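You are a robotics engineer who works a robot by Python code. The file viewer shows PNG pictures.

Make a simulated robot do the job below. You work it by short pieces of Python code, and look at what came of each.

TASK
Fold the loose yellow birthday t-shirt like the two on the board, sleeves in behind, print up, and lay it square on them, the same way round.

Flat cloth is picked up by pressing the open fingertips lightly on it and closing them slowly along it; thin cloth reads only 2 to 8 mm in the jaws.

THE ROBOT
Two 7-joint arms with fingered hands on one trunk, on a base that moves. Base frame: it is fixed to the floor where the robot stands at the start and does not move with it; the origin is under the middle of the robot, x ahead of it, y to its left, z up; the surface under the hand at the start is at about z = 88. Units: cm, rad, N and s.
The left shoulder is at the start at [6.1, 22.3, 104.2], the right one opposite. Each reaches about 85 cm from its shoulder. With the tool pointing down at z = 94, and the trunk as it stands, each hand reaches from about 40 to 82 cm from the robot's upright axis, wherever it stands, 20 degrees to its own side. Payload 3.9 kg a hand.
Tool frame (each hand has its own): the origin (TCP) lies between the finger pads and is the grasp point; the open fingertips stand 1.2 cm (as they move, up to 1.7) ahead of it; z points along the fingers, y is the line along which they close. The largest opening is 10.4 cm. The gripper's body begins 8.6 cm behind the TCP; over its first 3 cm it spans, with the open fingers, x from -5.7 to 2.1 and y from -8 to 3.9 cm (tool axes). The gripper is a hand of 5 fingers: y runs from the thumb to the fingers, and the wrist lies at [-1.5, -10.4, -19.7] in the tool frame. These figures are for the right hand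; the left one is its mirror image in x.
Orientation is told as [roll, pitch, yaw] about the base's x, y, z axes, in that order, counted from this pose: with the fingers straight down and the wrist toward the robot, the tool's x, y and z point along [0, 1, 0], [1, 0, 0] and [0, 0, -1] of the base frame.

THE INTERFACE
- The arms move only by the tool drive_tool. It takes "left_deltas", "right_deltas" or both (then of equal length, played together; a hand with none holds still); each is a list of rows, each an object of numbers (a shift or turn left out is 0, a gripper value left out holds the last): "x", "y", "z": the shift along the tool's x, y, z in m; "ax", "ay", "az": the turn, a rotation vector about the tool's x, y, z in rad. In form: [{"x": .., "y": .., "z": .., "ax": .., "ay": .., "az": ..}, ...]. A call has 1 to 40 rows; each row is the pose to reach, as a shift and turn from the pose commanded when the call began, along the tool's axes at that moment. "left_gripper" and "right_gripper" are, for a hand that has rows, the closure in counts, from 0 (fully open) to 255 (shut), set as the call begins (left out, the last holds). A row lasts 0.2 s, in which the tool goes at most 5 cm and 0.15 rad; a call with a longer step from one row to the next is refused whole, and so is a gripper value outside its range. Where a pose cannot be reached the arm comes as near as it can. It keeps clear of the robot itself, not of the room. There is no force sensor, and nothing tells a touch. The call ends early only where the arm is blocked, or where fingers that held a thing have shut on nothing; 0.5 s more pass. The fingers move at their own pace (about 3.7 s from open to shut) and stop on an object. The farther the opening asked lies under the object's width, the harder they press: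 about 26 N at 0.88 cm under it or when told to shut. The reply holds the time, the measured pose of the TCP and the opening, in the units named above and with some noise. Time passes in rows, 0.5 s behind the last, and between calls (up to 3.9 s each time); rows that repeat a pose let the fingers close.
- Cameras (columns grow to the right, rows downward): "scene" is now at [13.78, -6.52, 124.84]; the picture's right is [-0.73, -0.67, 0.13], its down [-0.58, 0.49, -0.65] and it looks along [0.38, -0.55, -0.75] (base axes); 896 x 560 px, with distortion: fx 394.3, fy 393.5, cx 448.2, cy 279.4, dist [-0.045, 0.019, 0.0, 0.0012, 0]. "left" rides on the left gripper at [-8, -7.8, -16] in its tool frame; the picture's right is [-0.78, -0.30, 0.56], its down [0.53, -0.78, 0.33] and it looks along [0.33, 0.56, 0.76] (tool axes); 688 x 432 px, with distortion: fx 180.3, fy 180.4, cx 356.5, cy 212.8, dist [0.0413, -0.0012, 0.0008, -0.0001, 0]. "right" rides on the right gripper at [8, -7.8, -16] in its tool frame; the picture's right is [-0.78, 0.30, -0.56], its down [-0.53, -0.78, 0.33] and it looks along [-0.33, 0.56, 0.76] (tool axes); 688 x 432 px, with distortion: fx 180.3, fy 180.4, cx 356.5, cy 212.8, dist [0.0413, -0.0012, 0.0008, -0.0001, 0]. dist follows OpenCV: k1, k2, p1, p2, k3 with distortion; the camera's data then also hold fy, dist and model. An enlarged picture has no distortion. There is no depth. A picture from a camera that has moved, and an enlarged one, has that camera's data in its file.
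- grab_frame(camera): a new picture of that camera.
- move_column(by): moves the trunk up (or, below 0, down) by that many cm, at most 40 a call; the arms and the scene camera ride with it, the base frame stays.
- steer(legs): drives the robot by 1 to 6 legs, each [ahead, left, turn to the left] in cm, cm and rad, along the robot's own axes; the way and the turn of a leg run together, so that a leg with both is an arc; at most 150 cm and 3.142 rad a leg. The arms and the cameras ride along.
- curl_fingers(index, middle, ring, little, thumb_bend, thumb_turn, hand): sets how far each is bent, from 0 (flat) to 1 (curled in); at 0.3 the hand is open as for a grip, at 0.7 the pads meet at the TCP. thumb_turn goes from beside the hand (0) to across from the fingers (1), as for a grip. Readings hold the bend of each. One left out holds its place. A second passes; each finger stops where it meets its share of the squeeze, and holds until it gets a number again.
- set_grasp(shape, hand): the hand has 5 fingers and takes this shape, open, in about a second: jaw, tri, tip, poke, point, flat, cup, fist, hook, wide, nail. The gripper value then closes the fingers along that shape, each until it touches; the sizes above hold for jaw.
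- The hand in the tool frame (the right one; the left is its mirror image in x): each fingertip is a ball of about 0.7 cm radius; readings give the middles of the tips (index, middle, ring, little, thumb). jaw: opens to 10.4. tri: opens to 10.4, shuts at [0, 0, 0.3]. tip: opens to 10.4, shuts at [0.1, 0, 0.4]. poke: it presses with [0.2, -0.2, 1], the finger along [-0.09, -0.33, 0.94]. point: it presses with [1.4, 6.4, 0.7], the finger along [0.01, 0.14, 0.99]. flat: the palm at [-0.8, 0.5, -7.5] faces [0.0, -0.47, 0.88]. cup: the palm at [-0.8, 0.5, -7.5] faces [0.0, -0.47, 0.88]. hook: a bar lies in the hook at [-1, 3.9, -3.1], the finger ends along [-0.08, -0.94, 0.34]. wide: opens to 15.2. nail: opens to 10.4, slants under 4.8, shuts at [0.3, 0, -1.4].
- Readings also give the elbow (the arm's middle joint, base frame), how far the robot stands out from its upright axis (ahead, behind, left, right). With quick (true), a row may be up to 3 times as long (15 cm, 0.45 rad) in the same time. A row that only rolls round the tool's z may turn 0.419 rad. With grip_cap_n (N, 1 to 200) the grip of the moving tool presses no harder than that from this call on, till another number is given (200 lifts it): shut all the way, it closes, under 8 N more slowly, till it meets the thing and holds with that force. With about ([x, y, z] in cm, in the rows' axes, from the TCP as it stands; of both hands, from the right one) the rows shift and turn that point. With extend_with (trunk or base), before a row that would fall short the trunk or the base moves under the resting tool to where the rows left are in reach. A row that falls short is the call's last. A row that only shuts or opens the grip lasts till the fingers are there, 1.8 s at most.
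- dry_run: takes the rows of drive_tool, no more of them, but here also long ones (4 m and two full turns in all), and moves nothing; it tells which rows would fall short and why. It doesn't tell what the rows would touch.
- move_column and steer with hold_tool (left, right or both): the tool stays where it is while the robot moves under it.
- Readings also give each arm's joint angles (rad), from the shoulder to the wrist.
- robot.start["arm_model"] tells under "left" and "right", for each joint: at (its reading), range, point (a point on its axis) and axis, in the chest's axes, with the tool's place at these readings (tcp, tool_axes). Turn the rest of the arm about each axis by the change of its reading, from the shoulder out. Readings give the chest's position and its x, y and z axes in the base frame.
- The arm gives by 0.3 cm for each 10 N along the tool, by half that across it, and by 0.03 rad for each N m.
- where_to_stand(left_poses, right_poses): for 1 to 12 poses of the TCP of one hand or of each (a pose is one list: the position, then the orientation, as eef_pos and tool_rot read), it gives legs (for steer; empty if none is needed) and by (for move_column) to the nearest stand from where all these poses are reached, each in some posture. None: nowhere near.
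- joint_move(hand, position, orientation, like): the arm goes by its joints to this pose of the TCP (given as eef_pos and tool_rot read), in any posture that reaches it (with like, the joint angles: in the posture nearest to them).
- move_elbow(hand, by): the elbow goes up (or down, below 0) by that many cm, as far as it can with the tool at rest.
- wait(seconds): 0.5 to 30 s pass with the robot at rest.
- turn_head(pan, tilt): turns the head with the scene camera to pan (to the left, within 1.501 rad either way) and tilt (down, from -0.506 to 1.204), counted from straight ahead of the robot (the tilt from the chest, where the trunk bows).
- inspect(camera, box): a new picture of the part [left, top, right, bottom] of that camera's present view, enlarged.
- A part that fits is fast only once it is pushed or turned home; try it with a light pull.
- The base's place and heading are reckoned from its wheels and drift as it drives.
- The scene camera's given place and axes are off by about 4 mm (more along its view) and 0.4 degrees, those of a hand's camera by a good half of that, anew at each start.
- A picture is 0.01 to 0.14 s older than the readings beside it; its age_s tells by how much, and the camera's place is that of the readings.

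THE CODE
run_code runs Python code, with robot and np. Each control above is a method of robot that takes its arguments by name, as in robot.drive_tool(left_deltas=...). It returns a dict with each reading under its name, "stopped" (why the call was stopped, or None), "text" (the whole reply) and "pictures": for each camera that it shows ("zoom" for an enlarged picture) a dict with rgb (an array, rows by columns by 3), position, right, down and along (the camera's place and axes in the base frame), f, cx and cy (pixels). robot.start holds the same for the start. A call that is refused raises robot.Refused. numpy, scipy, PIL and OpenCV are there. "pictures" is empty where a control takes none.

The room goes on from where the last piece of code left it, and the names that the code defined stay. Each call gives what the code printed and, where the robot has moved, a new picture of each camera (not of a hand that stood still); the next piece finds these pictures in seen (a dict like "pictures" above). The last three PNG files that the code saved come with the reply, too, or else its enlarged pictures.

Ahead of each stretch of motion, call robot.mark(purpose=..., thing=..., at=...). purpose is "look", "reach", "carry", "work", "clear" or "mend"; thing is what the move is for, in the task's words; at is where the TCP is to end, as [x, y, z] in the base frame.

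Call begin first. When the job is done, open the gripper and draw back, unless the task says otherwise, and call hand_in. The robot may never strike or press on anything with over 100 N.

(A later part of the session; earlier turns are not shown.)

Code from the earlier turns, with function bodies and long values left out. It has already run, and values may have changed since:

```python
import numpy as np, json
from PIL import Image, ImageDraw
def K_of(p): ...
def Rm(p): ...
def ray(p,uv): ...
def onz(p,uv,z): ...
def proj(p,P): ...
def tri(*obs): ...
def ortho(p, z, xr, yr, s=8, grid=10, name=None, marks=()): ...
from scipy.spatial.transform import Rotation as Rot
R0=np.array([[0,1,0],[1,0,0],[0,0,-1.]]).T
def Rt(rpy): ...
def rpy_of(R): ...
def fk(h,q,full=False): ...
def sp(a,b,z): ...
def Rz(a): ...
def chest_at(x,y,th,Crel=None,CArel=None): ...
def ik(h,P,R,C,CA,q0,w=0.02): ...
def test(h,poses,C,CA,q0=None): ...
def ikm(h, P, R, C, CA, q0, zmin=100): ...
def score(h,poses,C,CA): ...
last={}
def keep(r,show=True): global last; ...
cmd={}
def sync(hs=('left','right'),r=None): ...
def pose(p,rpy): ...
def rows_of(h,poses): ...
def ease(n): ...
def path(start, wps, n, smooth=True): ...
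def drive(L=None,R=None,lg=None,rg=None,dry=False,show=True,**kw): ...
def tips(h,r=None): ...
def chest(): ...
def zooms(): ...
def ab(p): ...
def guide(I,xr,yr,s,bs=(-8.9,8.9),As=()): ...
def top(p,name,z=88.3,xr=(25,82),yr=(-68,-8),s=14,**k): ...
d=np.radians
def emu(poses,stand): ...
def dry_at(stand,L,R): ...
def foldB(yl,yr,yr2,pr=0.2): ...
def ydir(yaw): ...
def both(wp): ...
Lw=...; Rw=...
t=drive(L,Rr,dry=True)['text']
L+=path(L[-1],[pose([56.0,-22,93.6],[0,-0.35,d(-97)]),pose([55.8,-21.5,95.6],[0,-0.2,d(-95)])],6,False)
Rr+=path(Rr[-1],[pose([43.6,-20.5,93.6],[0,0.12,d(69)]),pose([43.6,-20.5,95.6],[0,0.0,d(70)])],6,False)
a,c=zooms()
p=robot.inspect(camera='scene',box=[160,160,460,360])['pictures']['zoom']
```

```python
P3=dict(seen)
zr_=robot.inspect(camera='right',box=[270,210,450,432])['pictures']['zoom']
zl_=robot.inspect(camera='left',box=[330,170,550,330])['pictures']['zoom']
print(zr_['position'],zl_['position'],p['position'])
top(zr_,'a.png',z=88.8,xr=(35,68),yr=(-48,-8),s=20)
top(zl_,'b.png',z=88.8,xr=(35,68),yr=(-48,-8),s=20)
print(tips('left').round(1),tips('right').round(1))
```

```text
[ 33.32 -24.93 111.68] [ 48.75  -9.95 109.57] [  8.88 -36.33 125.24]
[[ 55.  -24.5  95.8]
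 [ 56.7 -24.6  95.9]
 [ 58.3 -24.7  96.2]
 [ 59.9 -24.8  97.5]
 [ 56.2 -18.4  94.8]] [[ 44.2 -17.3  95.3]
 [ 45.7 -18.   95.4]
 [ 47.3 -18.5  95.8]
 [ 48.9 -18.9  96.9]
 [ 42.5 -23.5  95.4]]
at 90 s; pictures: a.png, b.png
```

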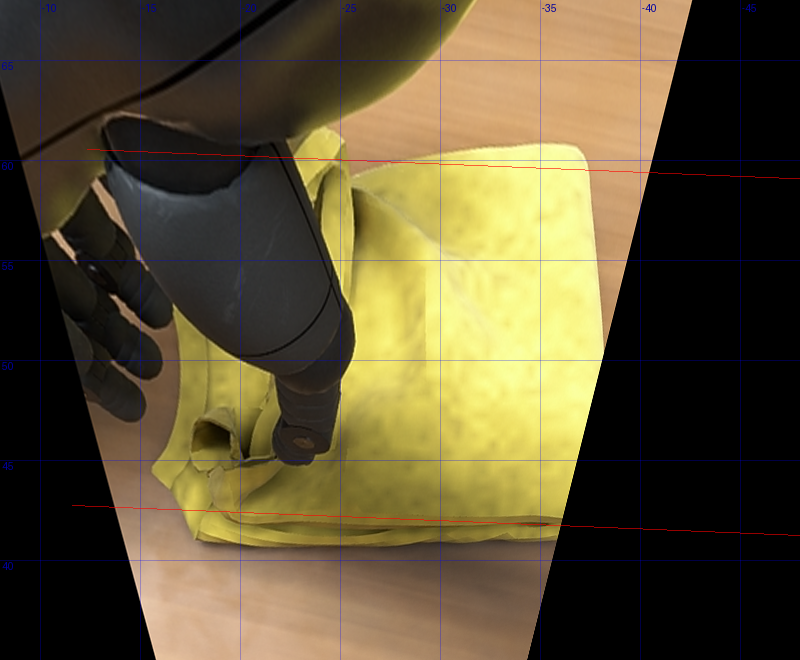

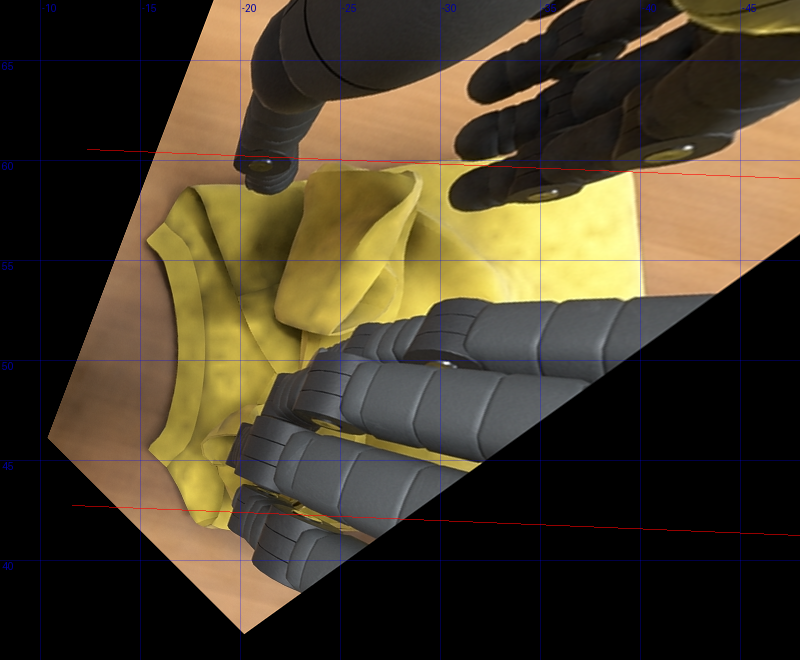

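```python
robot.mark(purpose='mend',thing='curled hem of the t-shirt',at=[54.8,-12.5,92.3])
yl,yr=d(-92),d(80)
L=path(cmd['left'],[pose([55.0,-24.5,97.2],[0,0.15,yl]),pose([54.6,-26.0,95.5],[0,0.35,yl]),pose([54.6,-25.9,93.4],[0,0.38,yl])],10)
L+=path(L[-1],[pose([54.7,-20,93.2],[0,0.38,yl]),pose([54.8,-16,92.7],[0,0.38,yl]),pose([54.8,-12.5,92.3],[0,0.38,yl])],18,False)
L+=path(L[-1],[pose([55,-11,97],[0,0.25,yl])],4)
Rr=path(cmd['right'],[pose([44.6,-24.3,96.6],[0,-0.2,d(76)]),pose([45.2,-25.6,95.2],[0,-0.3,yr]),pose([45.2,-25.5,93.15],[0,-0.3,yr])],10)
Rr+=path(Rr[-1],[pose([45.2,-20,93.0],[0,-0.3,yr]),pose([45.0,-16,92.5],[0,-0.3,yr]),pose([45.0,-12.6,92.1],[0,-0.32,yr])],18,False)
Rr+=path(Rr[-1],[pose([44,-13,97],[0,-0.32,d(75)])],4)
t=drive(L,Rr,dry=True)['text']
if t.startswith('every'):
    r=drive(L,Rr)
    a,c=zooms();Image.fromarray(np.hstack([a['rgb'],c['rgb']])).save('c.png')
    p=robot.inspect(camera='scene',box=[140,160,440,360])['pictures']['zoom'];Image.fromarray(p['rgb']).save('b.png')
    top(p,'a.png',z=88.8,xr=(35,68),yr=(-48,-8),s=20)
```

```text
every row is in reach
left fingertips at the last pose, as now bent (base frame): [[54.3, -13.9, 95.9], [56.0, -13.9, 96.0], [57.6, -14.1, 96.2], [59.2, -14.6, 97.4], [55.1, -7.8, 97.5]]
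right fingertips at the last pose, as now bent (base frame): [[44.2, -9.9, 97.6], [45.8, -10.4, 97.7], [47.4, -10.9, 98.0], [48.9, -11.5, 99.2], [43.3, -15.8, 95.8]]
t 97.2 stopped None
left [55.01, -10.96, 97.02] [-0.002, 0.251, -1.606] w 4.74 elbow [30.8, 5.7, 107.6] q [1.873, 0.855, -1.265, 1.129, 1.824, -1.766, -1.0]
right [44.03, -12.99, 97.0] [0.003, -0.318, 1.305] w 4.76 elbow [25.3, -54.8, 109.2] q [1.899, -0.185, -1.491, 1.127, 1.951, -0.744, -0.325]
at 97 s; pictures: scene, right, left, c.png, b.png, a.png
```

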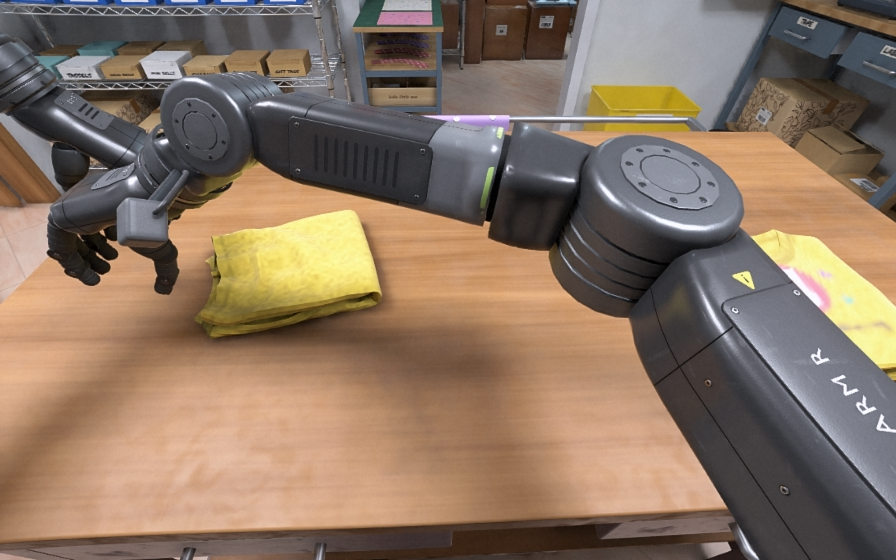

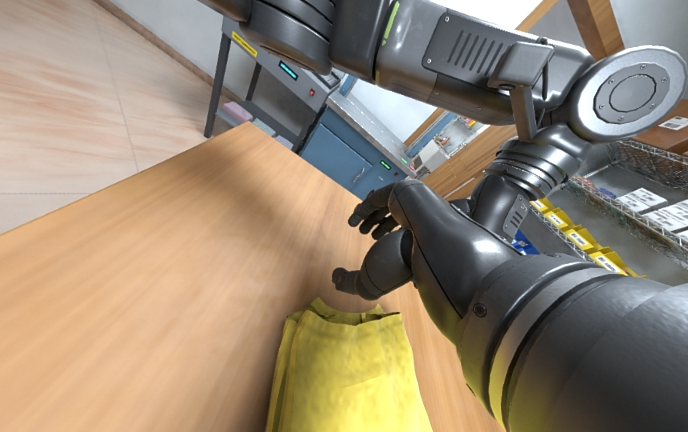

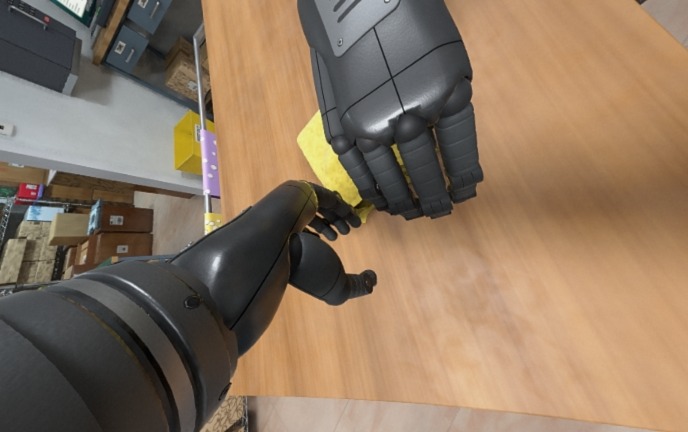

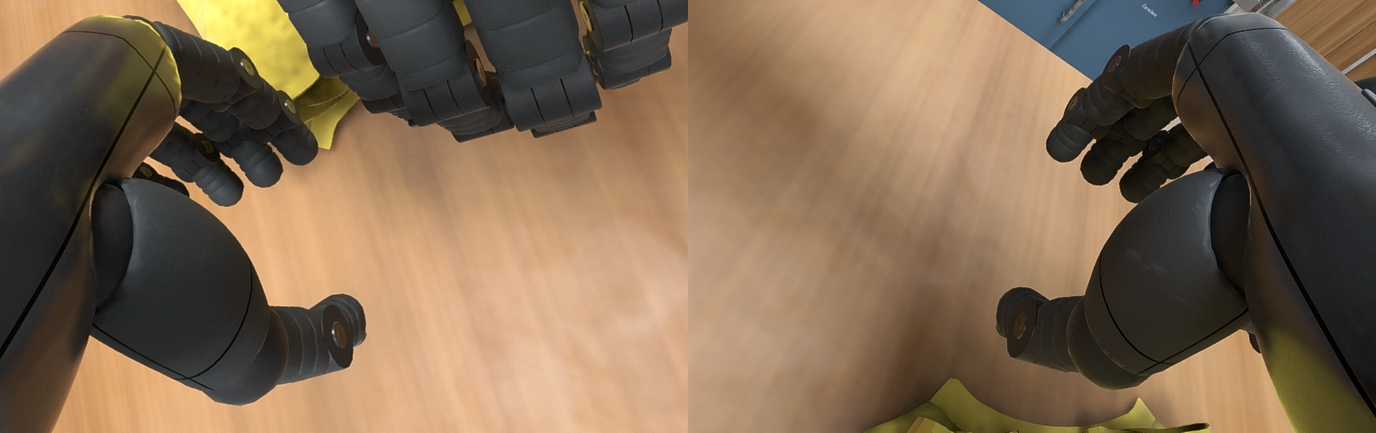

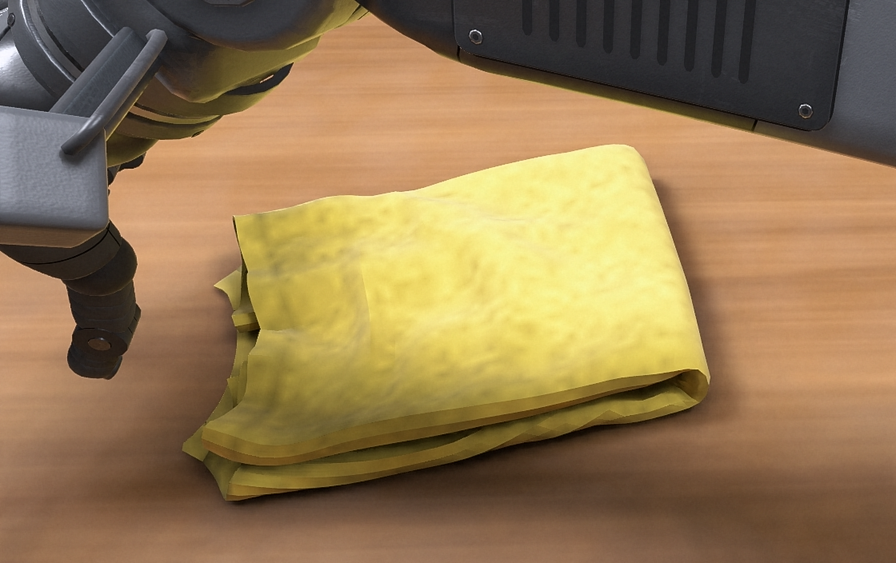

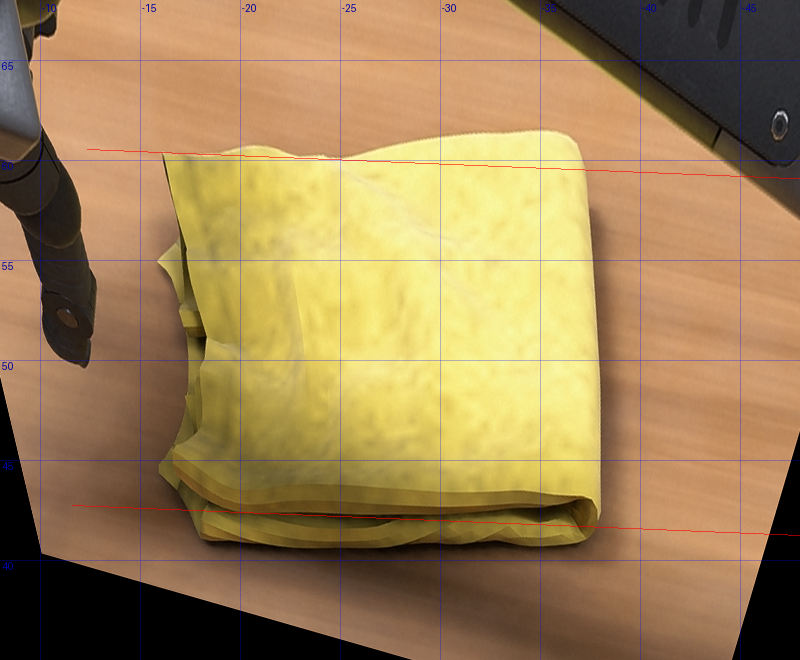

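```python
def Ry(a): return Rot.from_euler('y',a).as_matrix()
def Rx(a): return Rot.from_euler('x',a).as_matrix()
def ori(h,phi,pitch,toe,lean):
    s=1 if h=='right' else -1
    return Rz(phi)@Ry(pitch)@Rz(s*toe)@Rx(s*lean)@R0
for h in('left','right'):
    R_=ori(h,0,0,0,0.2);print(h,(R_@np.array([0,0,-16])).round(1))
def pick(tl,ll,tr,lr,pt=0.18):
    pL=np.array([56.5,-36.0,89.6]);pR=np.array([42.8,-36.5,89.6])
    RL=ori('left',d(-90),pt,d(tl),d(ll));RR=ori('right',d(-90),pt,d(tr),d(lr))
    cl=pL+RL@np.array([-8,-7.8,-16]);cr=pR+RR@np.array([8,-7.8,-16])
    L=[pose([57,-13,99],[0,0.2,d(-95)]),pose([57,-18,99],[0,0.2,d(-98)]),(pL+[0,6,8],RL),(pL+[0,0,5],RL),(pL,RL)]
    Rr=[pose([42,-26,99],[0,-0.1,d(40)]),pose([41,-36,99],[0,0.1,d(-20)]),(pR+[-1,0,8],RR),(pR+[0,0,5],RR),(pR,RR)]
    print((tl,ll,tr,lr),'cam gap %.1f'%np.linalg.norm(cl-cr),dry_at(last['robot x, y, heading'],L,Rr))
for k in [(0,0,0,0),(10,5,20,15),(10,8,15,15),(5,5,25,20),(15,10,15,15),(0,10,10,22),(20,0,30,5)]: pick(*k)
```

```text
left [ 0.   3.2 15.7]
right [ 0.  -3.2 15.7]
(0, 0, 0, 0) cam gap 2.4 every row is in reach
(10, 5, 20, 15) cam gap 8.0 every row is in reach
(10, 8, 15, 15) cam gap 8.1 every row is in reach
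(5, 5, 25, 20) cam gap 9.4 every row is in reach
(15, 10, 15, 15) cam gap 9.4 left hand would fall short: row 3, 4, 5 (row 3: the arm is stretched; short by 0.6 cm and 0.017 rad; the last pose is in reach with the trunk moved by -5.0 cm; with exten
(0, 10, 10, 22) cam gap 8.6 every row is in reach
(20, 0, 30, 5) cam gap 7.1 every row is in reach
at 97 s; pictures: scene
```

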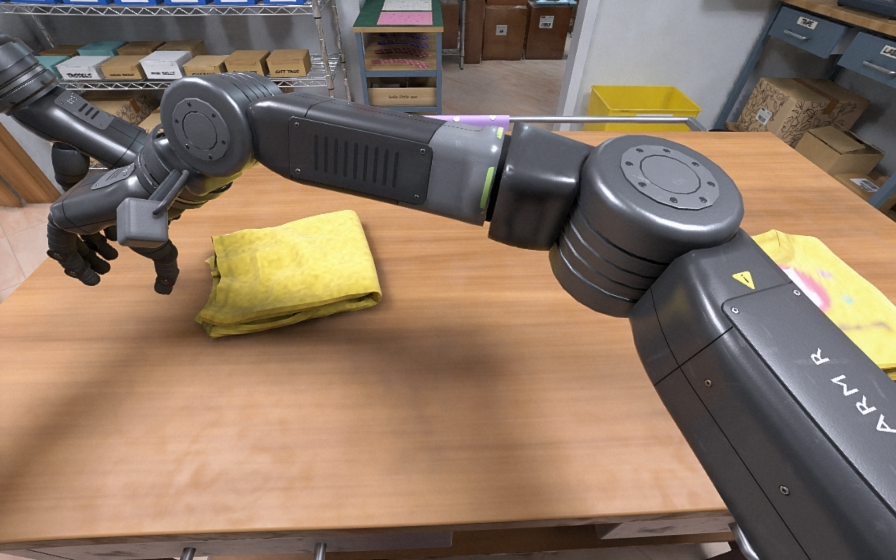

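```python
def segd(a,b,c,e):
    t=np.linspace(0,1,12)[:,None];A=a+(b-a)*t;B=c+(e-c)*t
    return np.min(np.linalg.norm(A[:,None]-B[None],axis=2))
def caps(h,P,R,el):
    s=1 if h=='right' else -1
    T=lambda v:P+R@np.array([v[0]*s,v[1],v[2]])
    return {'cam':(T([8.3,-8.3,-16.7]),T([8.3,-8.3,-16.7]),2.3),'brk':(T([8,-8,-17]),T([2,-10,-19]),1.2),
            'fing':(T([-1.7,1,-1]),T([-1.7,3,-7]),4.0),'palm':(T([-1.5,1,-8]),T([-1.5,-10.4,-19.7]),4.2),
            'wrist':(T([-1.5,-10.4,-19.7]),T([-1.5,-13.7,-24.1]),4.8),'fore':(T([-1.5,-13.7,-24.1]),el,4.5)}
def clearance(L,Rr,step=2,verbose=True):
    C,CA=chest();q={h:np.array(last[h+'_joint angles']) for h in('left','right')};out=[]
    for i in list(range(0,len(L),step))+[len(L)-1]:
        cp={}
        for h,X in(('left',L),('right',Rr)):
            q[h],e,el,mg=ikm(h,X[i][0],X[i][1],C,CA,q[h],zmin=100);cp[h]=caps(h,X[i][0],X[i][1],el)
        m=min((segd(a[0],a[1],b[0],b[1])-a[2]-b[2],ka,kb) for ka,a in cp['left'].items() for kb,b in cp['right'].items())
        out.append('%d:%.1f %s/%s'%(i,*m))
    print('; '.join(out))
TL,LL,TR,LR=d(8),d(7),d(18),d(17)
pL=np.array([56.5,-36.0,89.6]);pR=np.array([42.8,-36.5,89.6])
RL=ori('left',d(-90),0.18,TL,LL);RR=ori('right',d(-90),0.18,TR,LR)
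Rr=path(cmd['right'],[pose([41.5,-26,99],[0,-0.1,d(35)]),pose([40,-37,99],[0,0.1,d(-25)]),(pR+[-1,-0.3,7.5],RR),(pR+[0,0,5],RR)],26)
L=path(cmd['left'],[pose([58,-12,99],[0,0.2,d(-95)])],8)+path(pose([58,-12,99],[0,0.2,d(-95)]),[(pL+[1,10,8],RL),(pL+[0,0,5],RL)],18)
clearance(L,Rr);drive(L,Rr,dry=True)
Lapp,Rapp=L,Rr
def pair(c,phi,pitch,sep=13.7,dz=0):
    lat=Rz(phi)@np.array([0,1,0.])
    return (np.array(c,float)+lat*sep/2,ori('left',phi,pitch,TL,LL)),(np.array(c,float)-lat*sep/2,ori('right',phi,pitch,TR,LR))
wps=[((49.6,-35,89.6),-90,0.18),((49.3,-34,95),-90,0.1),((47,-32,103),-84,0),((44,-31,110),-70,-0.15),((42,-37,115),-42,-0.3),((43,-44,117),-13.5,-0.4)]
PP=[pair(c,d(f),pt) for c,f,pt in wps]
L=path(cmd['left'],[pose([58,-12,99],[0,0.2,d(-95)])],1)+[Lapp[-1]]+path(PP[0][0],[x[0] for x in PP[1:]],20);Rr=[Rapp[12],Rapp[-1]]+path(PP[0][1],[x[1] for x in PP[1:]],20)
clearance(L,Rr);drive(L,Rr,dry=True)
```

```text
0:2.8 palm/fing; 2:4.2 palm/fing; 4:6.3 fing/fing; 6:8.7 fing/fing; 8:10.8 fing/fing; 10:12.7 fing/fing; 12:14.0 fing/fing; 14:14.1 fing/fing; 16:11.7 fore/cam; 18:9.6 fore/cam; 20:7.8 cam/cam; 22:6.3 cam/cam; 24:4.9 cam/cam; 25:3.9 cam/cam
every row is in reach
left fingertips at the last pose, as now bent (base frame): [[55.4, -38.8, 93.8], [57.1, -39.1, 93.6], [58.7, -39.3, 93.7], [60.4, -39.9, 94.6], [56.9, -32.8, 94.9]]
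right fingertips at the last pose, as now bent (base frame): [[44.5, -39.2, 93.9], [42.9, -39.5, 93.5], [41.3, -40.0, 93.2], [39.6, -40.9, 93.7], [41.9, -33.4, 94.9]]
0:18.1 fing/fing; 2:3.8 cam/cam; 4:3.8 cam/cam; 6:3.8 cam/cam; 8:3.9 cam/cam; 10:4.4 cam/cam; 12:3.5 cam/cam; 14:3.8 cam/cam; 16:4.2 cam/cam; 18:4.0 cam/cam; 20:3.8 cam/cam; 21:3.8 cam/cam
every row is in reach
left fingertips at the last pose, as now bent (base frame): [[47.1, -39.0, 117.9], [47.8, -37.4, 117.9], [48.3, -35.9, 118.0], [48.7, -34.3, 119.1], [42.0, -36.3, 115.5]]
right fingertips at the last pose, as now bent (base frame): [[44.3, -49.7, 117.9], [44.5, -51.4, 117.7], [44.7, -53.0, 117.8], [44.8, -54.8, 118.7], [38.6, -50.9, 115.6]]
at 97 s; pictures: scene
```

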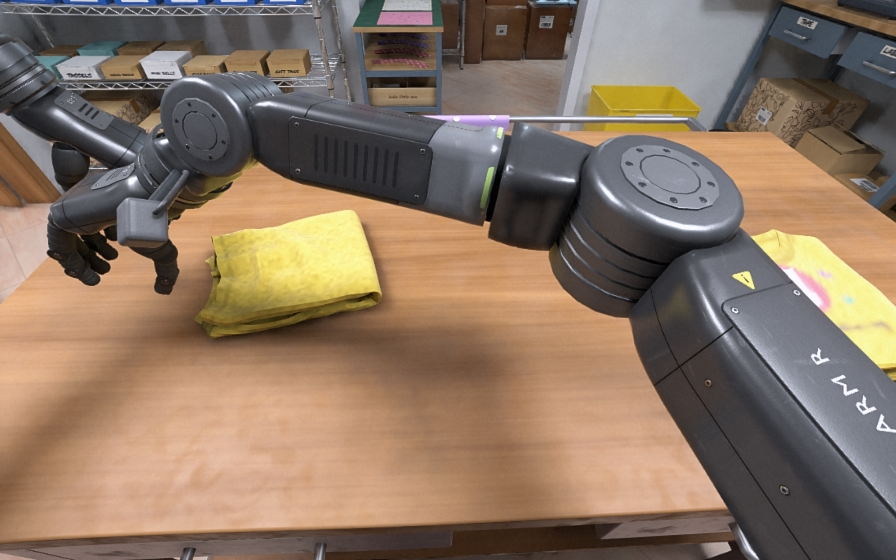

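```python
TL,LL,TR,LR=d(8),d(7),d(19),d(13)
RL=ori('left',d(-90),0.16,TL,LL);RR=ori('right',d(-90),0.11,TR,LR)
robot.mark(purpose='reach',thing='fold of the folded t-shirt',at=list(pL+[0,0,4.5]))
Rr=path(cmd['right'],[pose([41.5,-26,99],[0,-0.1,d(35)]),pose([40,-37,99],[0,0.05,d(-25)]),(pR+[-1,-0.3,7],RR),(pR+[0,0,4.5],RR)],26)
L=path(cmd['left'],[pose([57.5,-16,99],[0,0.2,d(-95)]),(pL+[1,9,8],RL),(pL+[0,0,4.5],RL)],26)
clearance(L,Rr)
t=drive(L,Rr,dry=True)['text']
if t.startswith('every'):
    r=drive(L,Rr,lg=152,rg=152)
    pl=robot.grab_frame(camera='left')['pictures']['left'];pr=robot.grab_frame(camera='right')['pictures']['right']
    mk=np.vstack([tips('left'),tips('right')])
    A=ortho(pl,89.6,(36,64),(-46,-22),s=25,grid=2,marks=mk);B=ortho(pr,89.6,(36,64),(-46,-22),s=25,grid=2,marks=mk)
    Image.fromarray(np.hstack([np.array(A),np.array(B)])).save('a.png')
    print(tips('left').round(1),tips('right').round(1))
```

```text
0:2.9 palm/fing; 2:4.1 palm/fing; 4:5.7 fing/fing; 6:6.8 fing/fing; 8:7.8 fing/fing; 10:9.1 fing/fing; 12:10.5 fing/fing; 14:11.1 fore/cam; 16:8.2 fore/cam; 18:6.8 fore/cam; 20:5.6 fore/cam; 22:4.8 fore/cam; 24:3.6 cam/cam; 25:2.7 cam/cam
every row is in reach
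left fingertips at the last pose, as now bent (base frame): [[55.4, -38.9, 93.3], [57.1, -39.1, 93.2], [58.7, -39.3, 93.2], [60.4, -39.9, 94.2], [56.9, -32.8, 94.3]]
right fingertips at the last pose, as now bent (base frame): [[44.5, -39.2, 93.6], [42.9, -39.6, 93.3], [41.4, -40.2, 93.1], [39.7, -41.1, 93.8], [41.9, -33.4, 94.2]]
t 103.1 stopped None
left [56.56, -35.98, 94.15] [-0.145, 0.161, -1.712] w 4.08 elbow [35.6, -15.3, 108.3] q [1.848, 0.188, -1.278, 0.531, 1.845, -1.695, -0.995]
right [42.78, -36.5, 94.18] [0.264, 0.101, -1.232] w 4.18 elbow [22.3, -58.5, 118.4] q [2.204, -0.052, -1.768, 1.522, 1.532, -1.703, 2.595]
[[ 55.5 -38.6  93.4]
 [ 57.2 -38.8  93.2]
 [ 58.8 -39.2  93.3]
 [ 60.5 -39.7  94.3]
 [ 56.9 -33.2  94.2]] [[ 44.3 -38.9  93.7]
 [ 42.8 -39.4  93.3]
 [ 41.3 -40.1  93.2]
 [ 39.6 -40.9  93.9]
 [ 41.9 -33.8  94.2]]
at 103 s; pictures: scene, right, left, a.png
```

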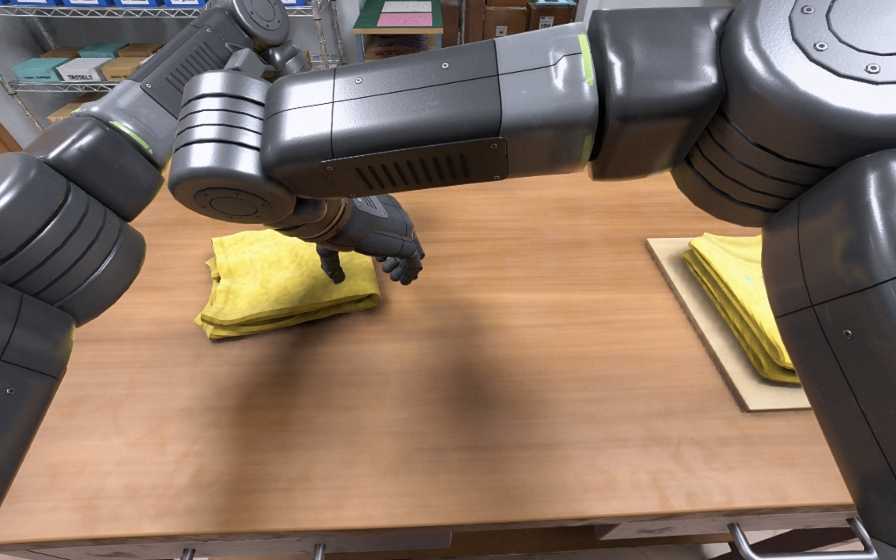

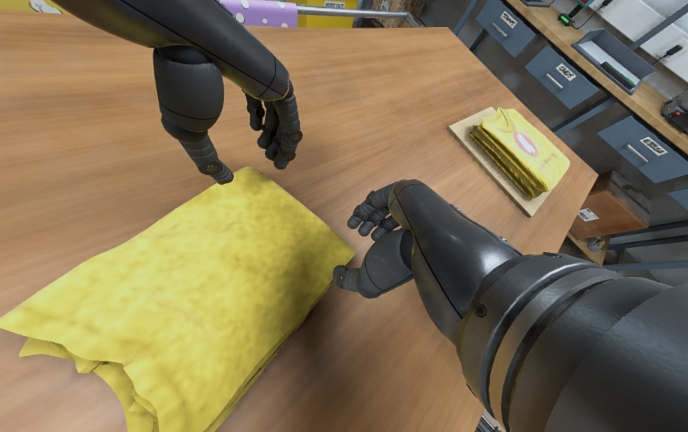

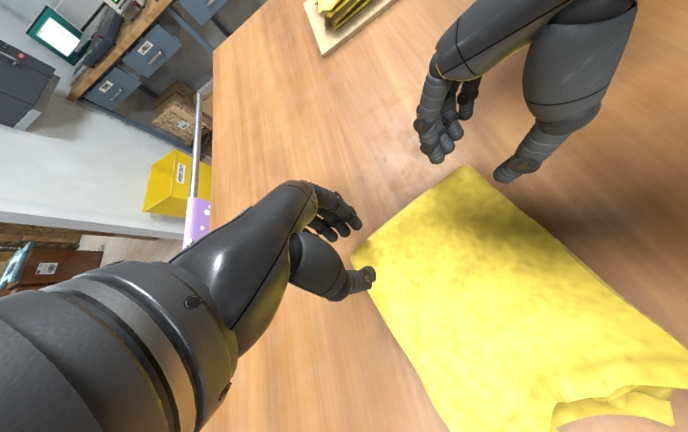

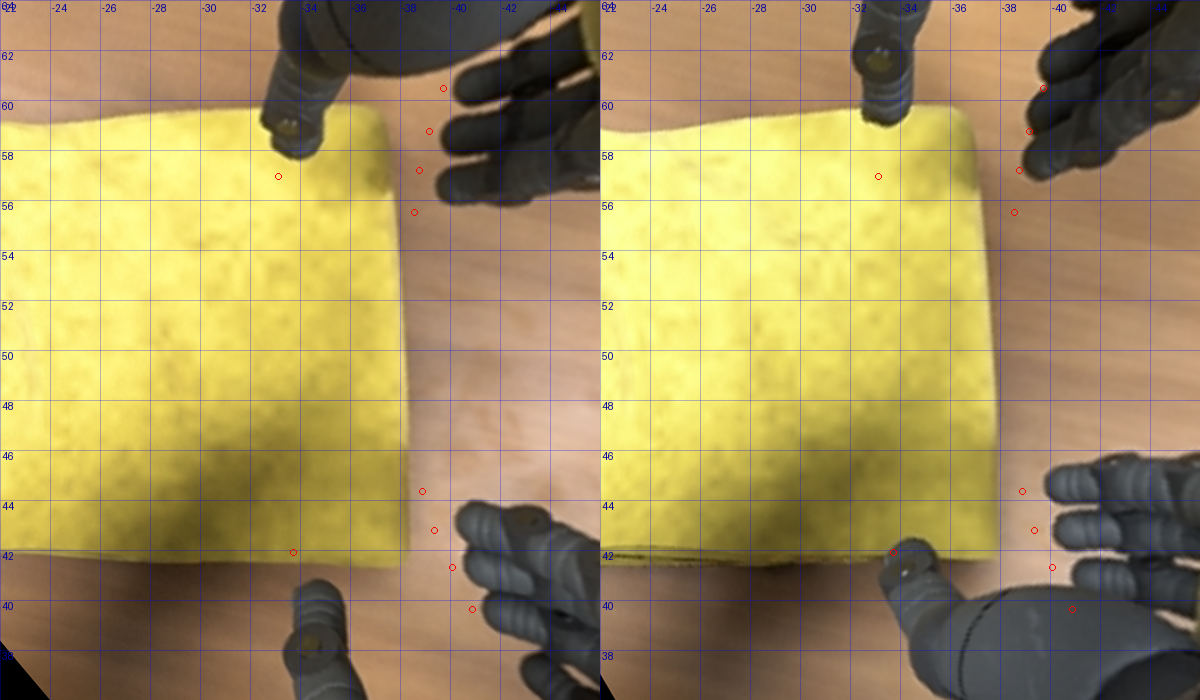

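```python
pL=np.array([57.1,-36.1,89.6]);pR=np.array([44.0,-36.85,89.6])
robot.mark(purpose='reach',thing='fold of the folded t-shirt',at=list(pL))
L=path(cmd['left'],[(pL+[0,0,2.5],RL),(pL,RL)],8);Rr=path(cmd['right'],[(pR+[0,0,2.5],RR),(pR,RR)],8)
r=drive(L,Rr,lg=168,rg=168)
for h in('left','right'): print(tips(h).round(2))
def zooms2():
    a=robot.inspect(camera='left',box=[300,130,560,330])['pictures']['zoom']
    c=robot.inspect(camera='right',box=[160,110,420,310])['pictures']['zoom']
    return a,c
a0,c0=zooms2();Image.fromarray(np.hstack([a0['rgb'],c0['rgb']])).save('c.png')
p=robot.inspect(camera='scene',box=[300,230,440,330])['pictures']['zoom'];Image.fromarray(p['rgb']).save('b.png')
```

```text
t 105.9 stopped None
left [57.12, -36.07, 89.63] [-0.145, 0.161, -1.712] w 3.48 elbow [35.9, -15.1, 105.8] q [1.782, 0.197, -1.288, 0.548, 1.831, -1.634, -1.025]
right [44.04, -36.88, 89.83] [0.265, 0.101, -1.232] w 3.56 elbow [24.5, -59.5, 111.9] q [1.997, -0.038, -1.672, 1.513, 1.316, -1.798, 2.59]
[[ 56.1  -38.34  88.85]
 [ 57.76 -38.6   88.7 ]
 [ 59.47 -38.83  88.83]
 [ 61.09 -39.49  89.73]
 [ 57.39 -33.41  89.78]]
[[ 45.57 -38.98  89.36]
 [ 43.93 -39.5   88.95]
 [ 42.31 -40.09  88.88]
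 [ 40.87 -40.96  89.63]
 [ 43.25 -34.39  89.82]]
at 106 s; pictures: scene, right, left, c.png, b.png
```

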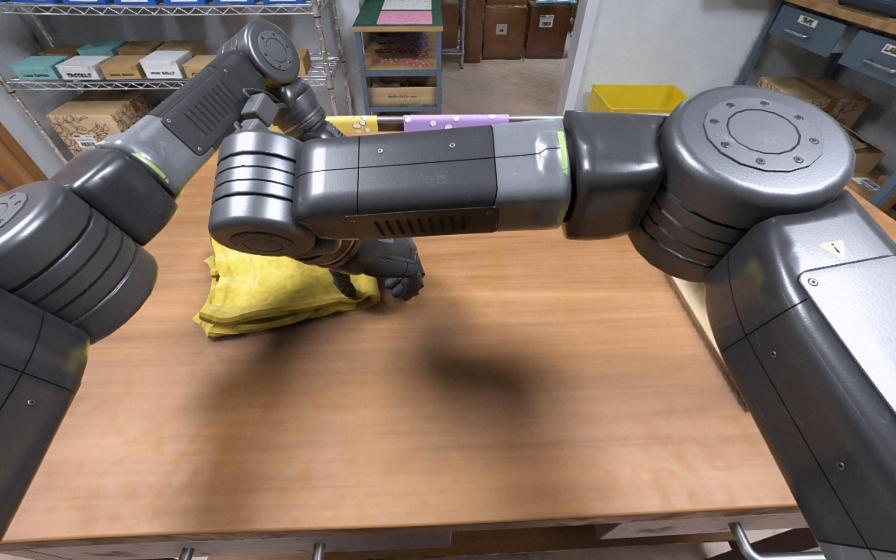

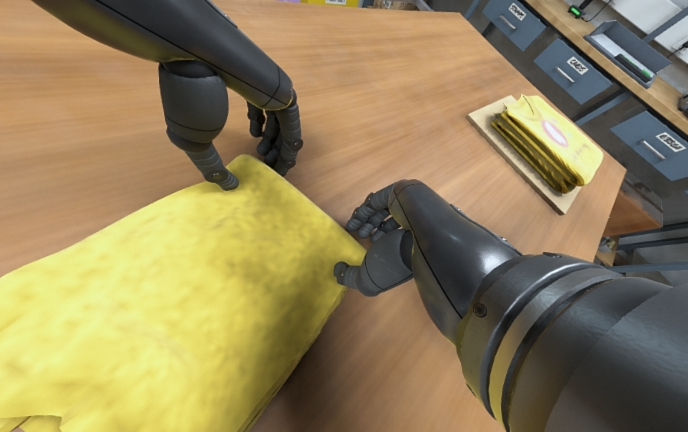

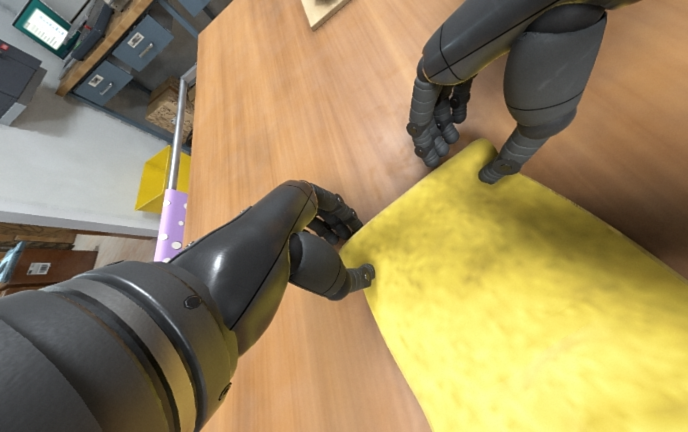

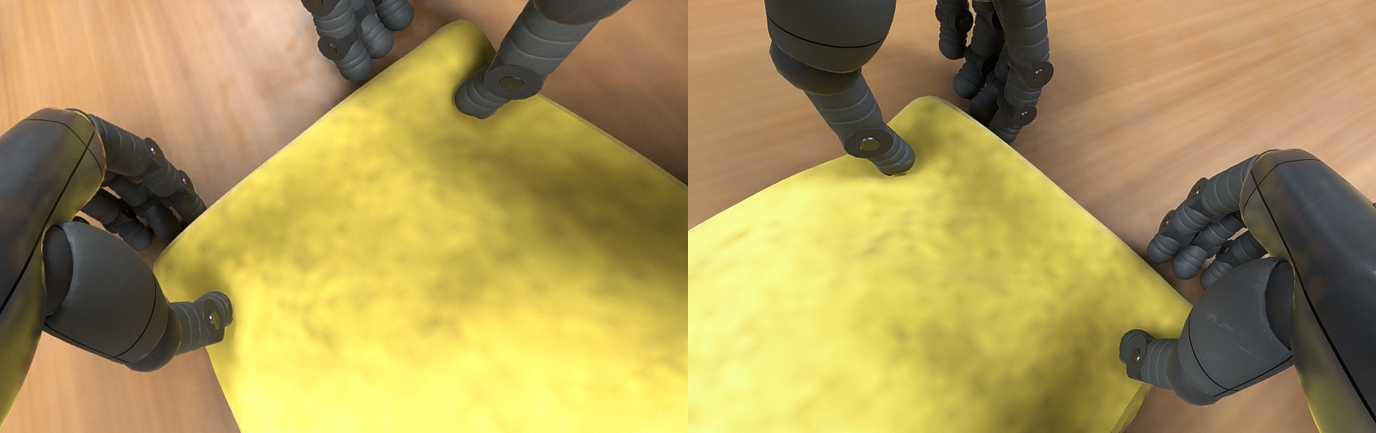

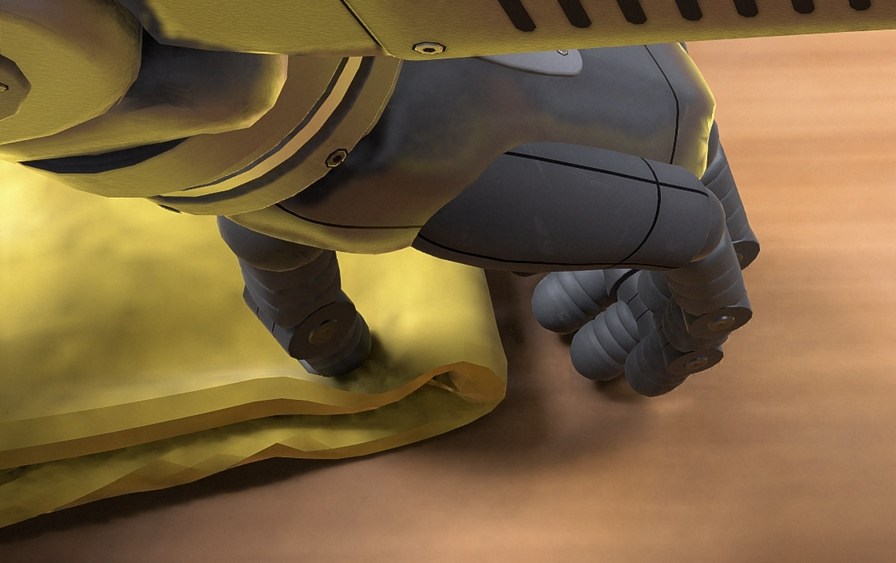

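```python
robot.mark(purpose='work',thing='fold of the folded t-shirt',at=list(pL+[0.1,1.2,0]))
L=path(cmd['left'],[(pL+[0.1,1.2,-0.15],RL)],7,False);L+=[L[-1]]*4;Rr=path(cmd['right'],[(pR+[-0.2,1.2,-0.15],RR)],7,False)
r=drive(L,Rr,lg=255,rg=255)
for h in('left','right'): print(r[h+'_fingertips'],r[h+'_bend'],tips(h).round(2))
a0,c0=zooms2();Image.fromarray(np.hstack([a0['rgb'],c0['rgb']])).save('c.png')
p=robot.inspect(camera='scene',box=[290,230,430,330])['pictures']['zoom'];Image.fromarray(p['rgb']).save('b.png')
```

```text
t 108.4 stopped None
left [57.1, -34.95, 89.68] [-0.145, 0.161, -1.712] w 0.0 elbow [36.0, -13.9, 105.6] q [1.777, 0.23, -1.281, 0.583, 1.829, -1.639, -1.021]
right [43.81, -35.68, 89.76] [0.267, 0.103, -1.232] w 0.0 elbow [24.6, -58.5, 111.8] q [1.991, -0.07, -1.667, 1.492, 1.316, -1.803, 2.601]
[[-0.63, 0.47, 0.55], [0.86, 0.61, 0.54], [2.67, -0.03, 0.08], [4.35, 0.24, -1.18], [-0.1, -1.18, 0.3]] [0.68, 0.7, 0.72, 0.72, 0.66, 1.0] [[ 56.35 -35.24  89.16]
 [ 57.8  -35.55  88.93]
 [ 59.72 -35.22  89.23]
 [ 61.48 -35.9   90.17]
 [ 57.13 -33.73  89.59]]
[[0.72, 0.66, 0.53], [-1.07, 0.56, 0.5], [-2.81, 0.03, 0.11], [-4.23, 0.2, -1.25], [0.16, -1.29, 0.39]] [0.67, 0.7, 0.71, 0.72, 0.68, 1.0] [[ 44.8  -35.99  89.37]
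 [ 43.12 -36.43  88.94]
 [ 41.26 -36.52  88.91]
 [ 39.72 -37.34  89.83]
 [ 43.61 -34.35  89.56]]
at 108 s; pictures: scene, right, left, c.png, b.png
```

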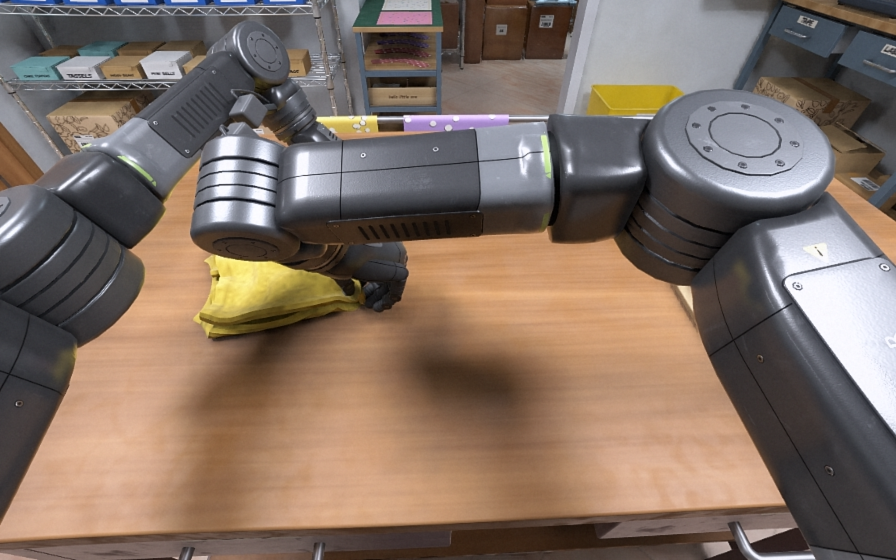

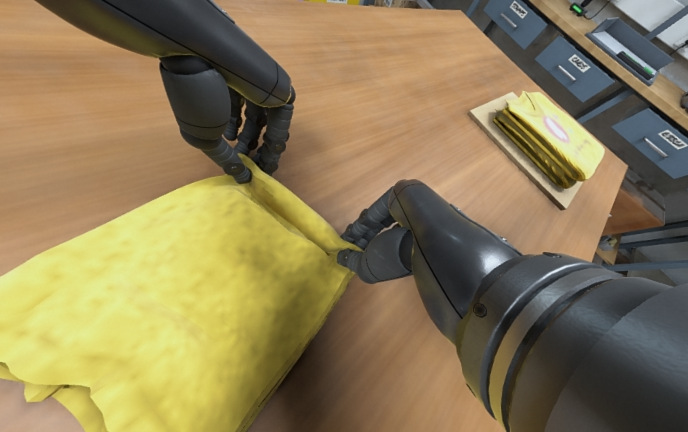

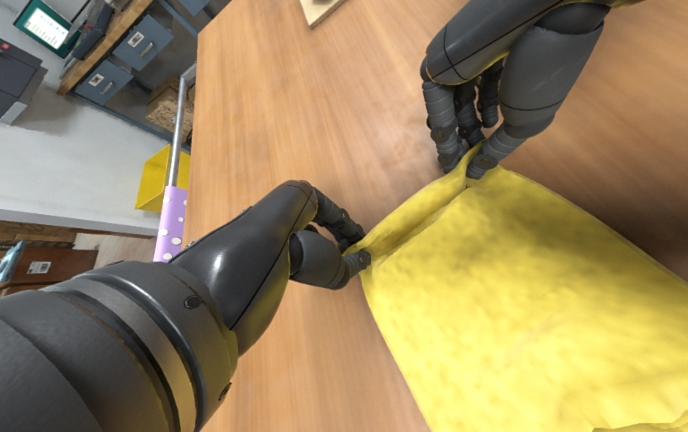

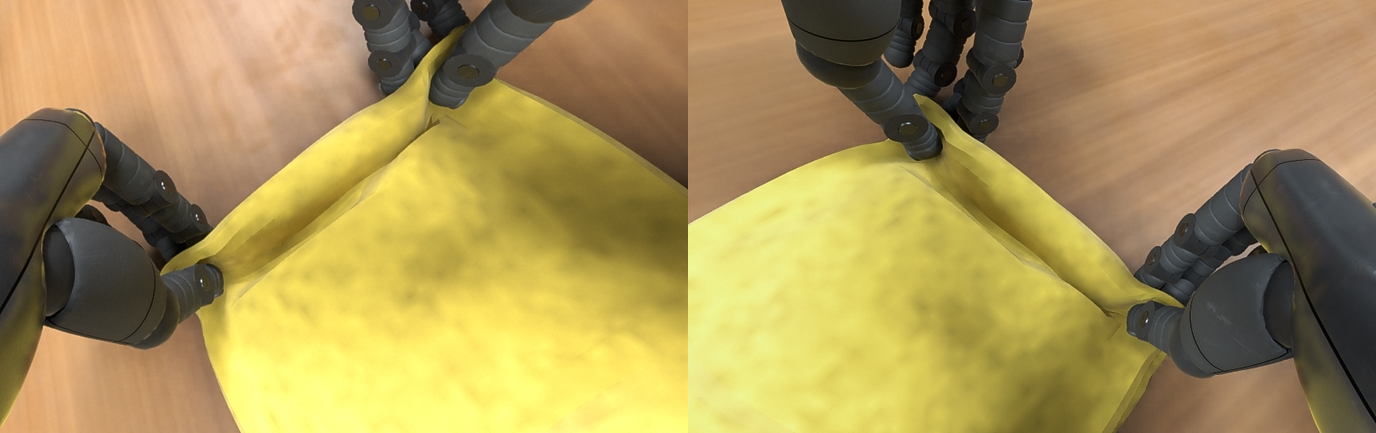

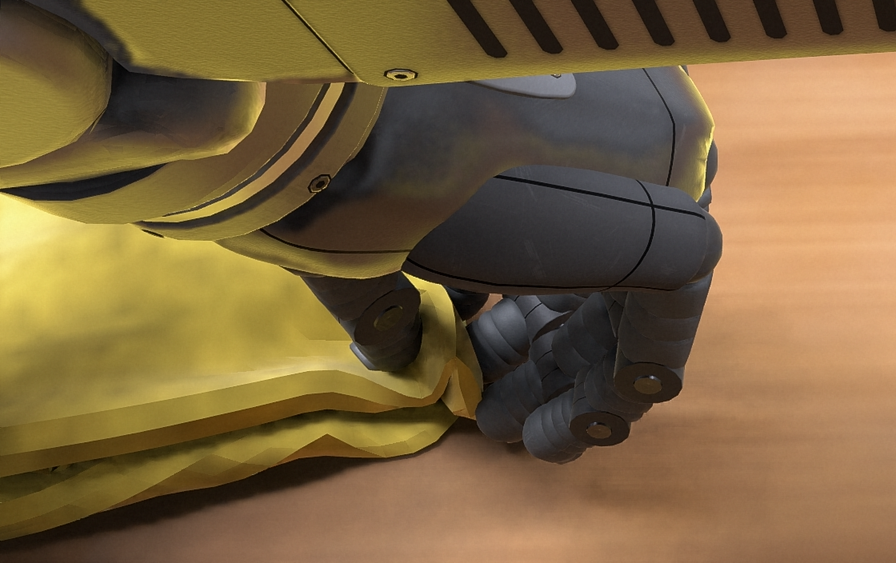

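```python
c0_=(cmd['left'][0]+cmd['right'][0])/2
dv=cmd['left'][0]-cmd['right'][0];phi0=np.arctan2(dv[1],dv[0])-np.pi/2;print(c0_,np.degrees(phi0),np.linalg.norm(dv))
F0=(c0_,Rz(phi0)@Ry(0.13))
REL={h:(F0[1].T@(cmd[h][0]-c0_),F0[1].T@cmd[h][1]) for h in cmd}
def Fp(c,phi,pitch): return (np.array(c,float),Rz(d(phi))@Ry(pitch))
Fcur=F0
def pairpath(Fs):
    return [[(c+R@REL[h][0],R@REL[h][1]) for c,R in Fs] for h in('left','right')]
robot.mark(purpose='carry',thing='folded t-shirt',at=[48,-31.5,102])
Fs=path(Fcur,[Fp((50.2,-34.2,94),np.degrees(phi0),0.08),Fp((48,-31.5,102),-83,0.0)],12)
L,Rr=pairpath(Fs);clearance(L,Rr,4)
t=drive(L,Rr,dry=True)['text']
if t.startswith('every'):
    r=drive(L,Rr);Fcur=Fs[-1]
    a0,c0=zooms2();Image.fromarray(np.hstack([a0['rgb'],c0['rgb']])).save('c.png')
    p=robot.inspect(camera='scene',box=[160,150,460,350])['pictures']['zoom'];Image.fromarray(p['rgb']).save('b.png')
```

```text
[ 50.5   -35.275  89.45 ] -86.79648904680218 13.420972393981002
0:2.4 cam/cam; 4:2.4 cam/cam; 8:2.4 cam/cam; 11:2.4 cam/cam
every row is in reach
left fingertips at the last pose, as now bent (base frame): [[53.9, -31.1, 101.6], [55.5, -31.3, 101.4], [57.3, -30.8, 101.6], [59.1, -31.2, 102.7], [54.6, -29.4, 101.8]]
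right fingertips at the last pose, as now bent (base frame): [[42.3, -32.6, 101.7], [40.8, -33.1, 101.3], [38.9, -33.5, 101.3], [37.3, -34.2, 102.3], [41.1, -31.0, 101.7]]
t 111.3 stopped None
left [54.61, -30.66, 102.03] [-0.122, 0.033, -1.648] w 0.0 elbow [35.2, -6.8, 109.9] q [1.913, 0.445, -1.203, 0.843, 1.96, -1.709, -0.817]
right [41.31, -32.28, 102.05] [0.223, -0.017, -1.173] w 0.0 elbow [20.9, -53.2, 121.1] q [2.314, -0.204, -1.639, 1.339, 1.553, -1.904, 2.431]
at 112 s; pictures: scene, right, left, c.png, b.png
```

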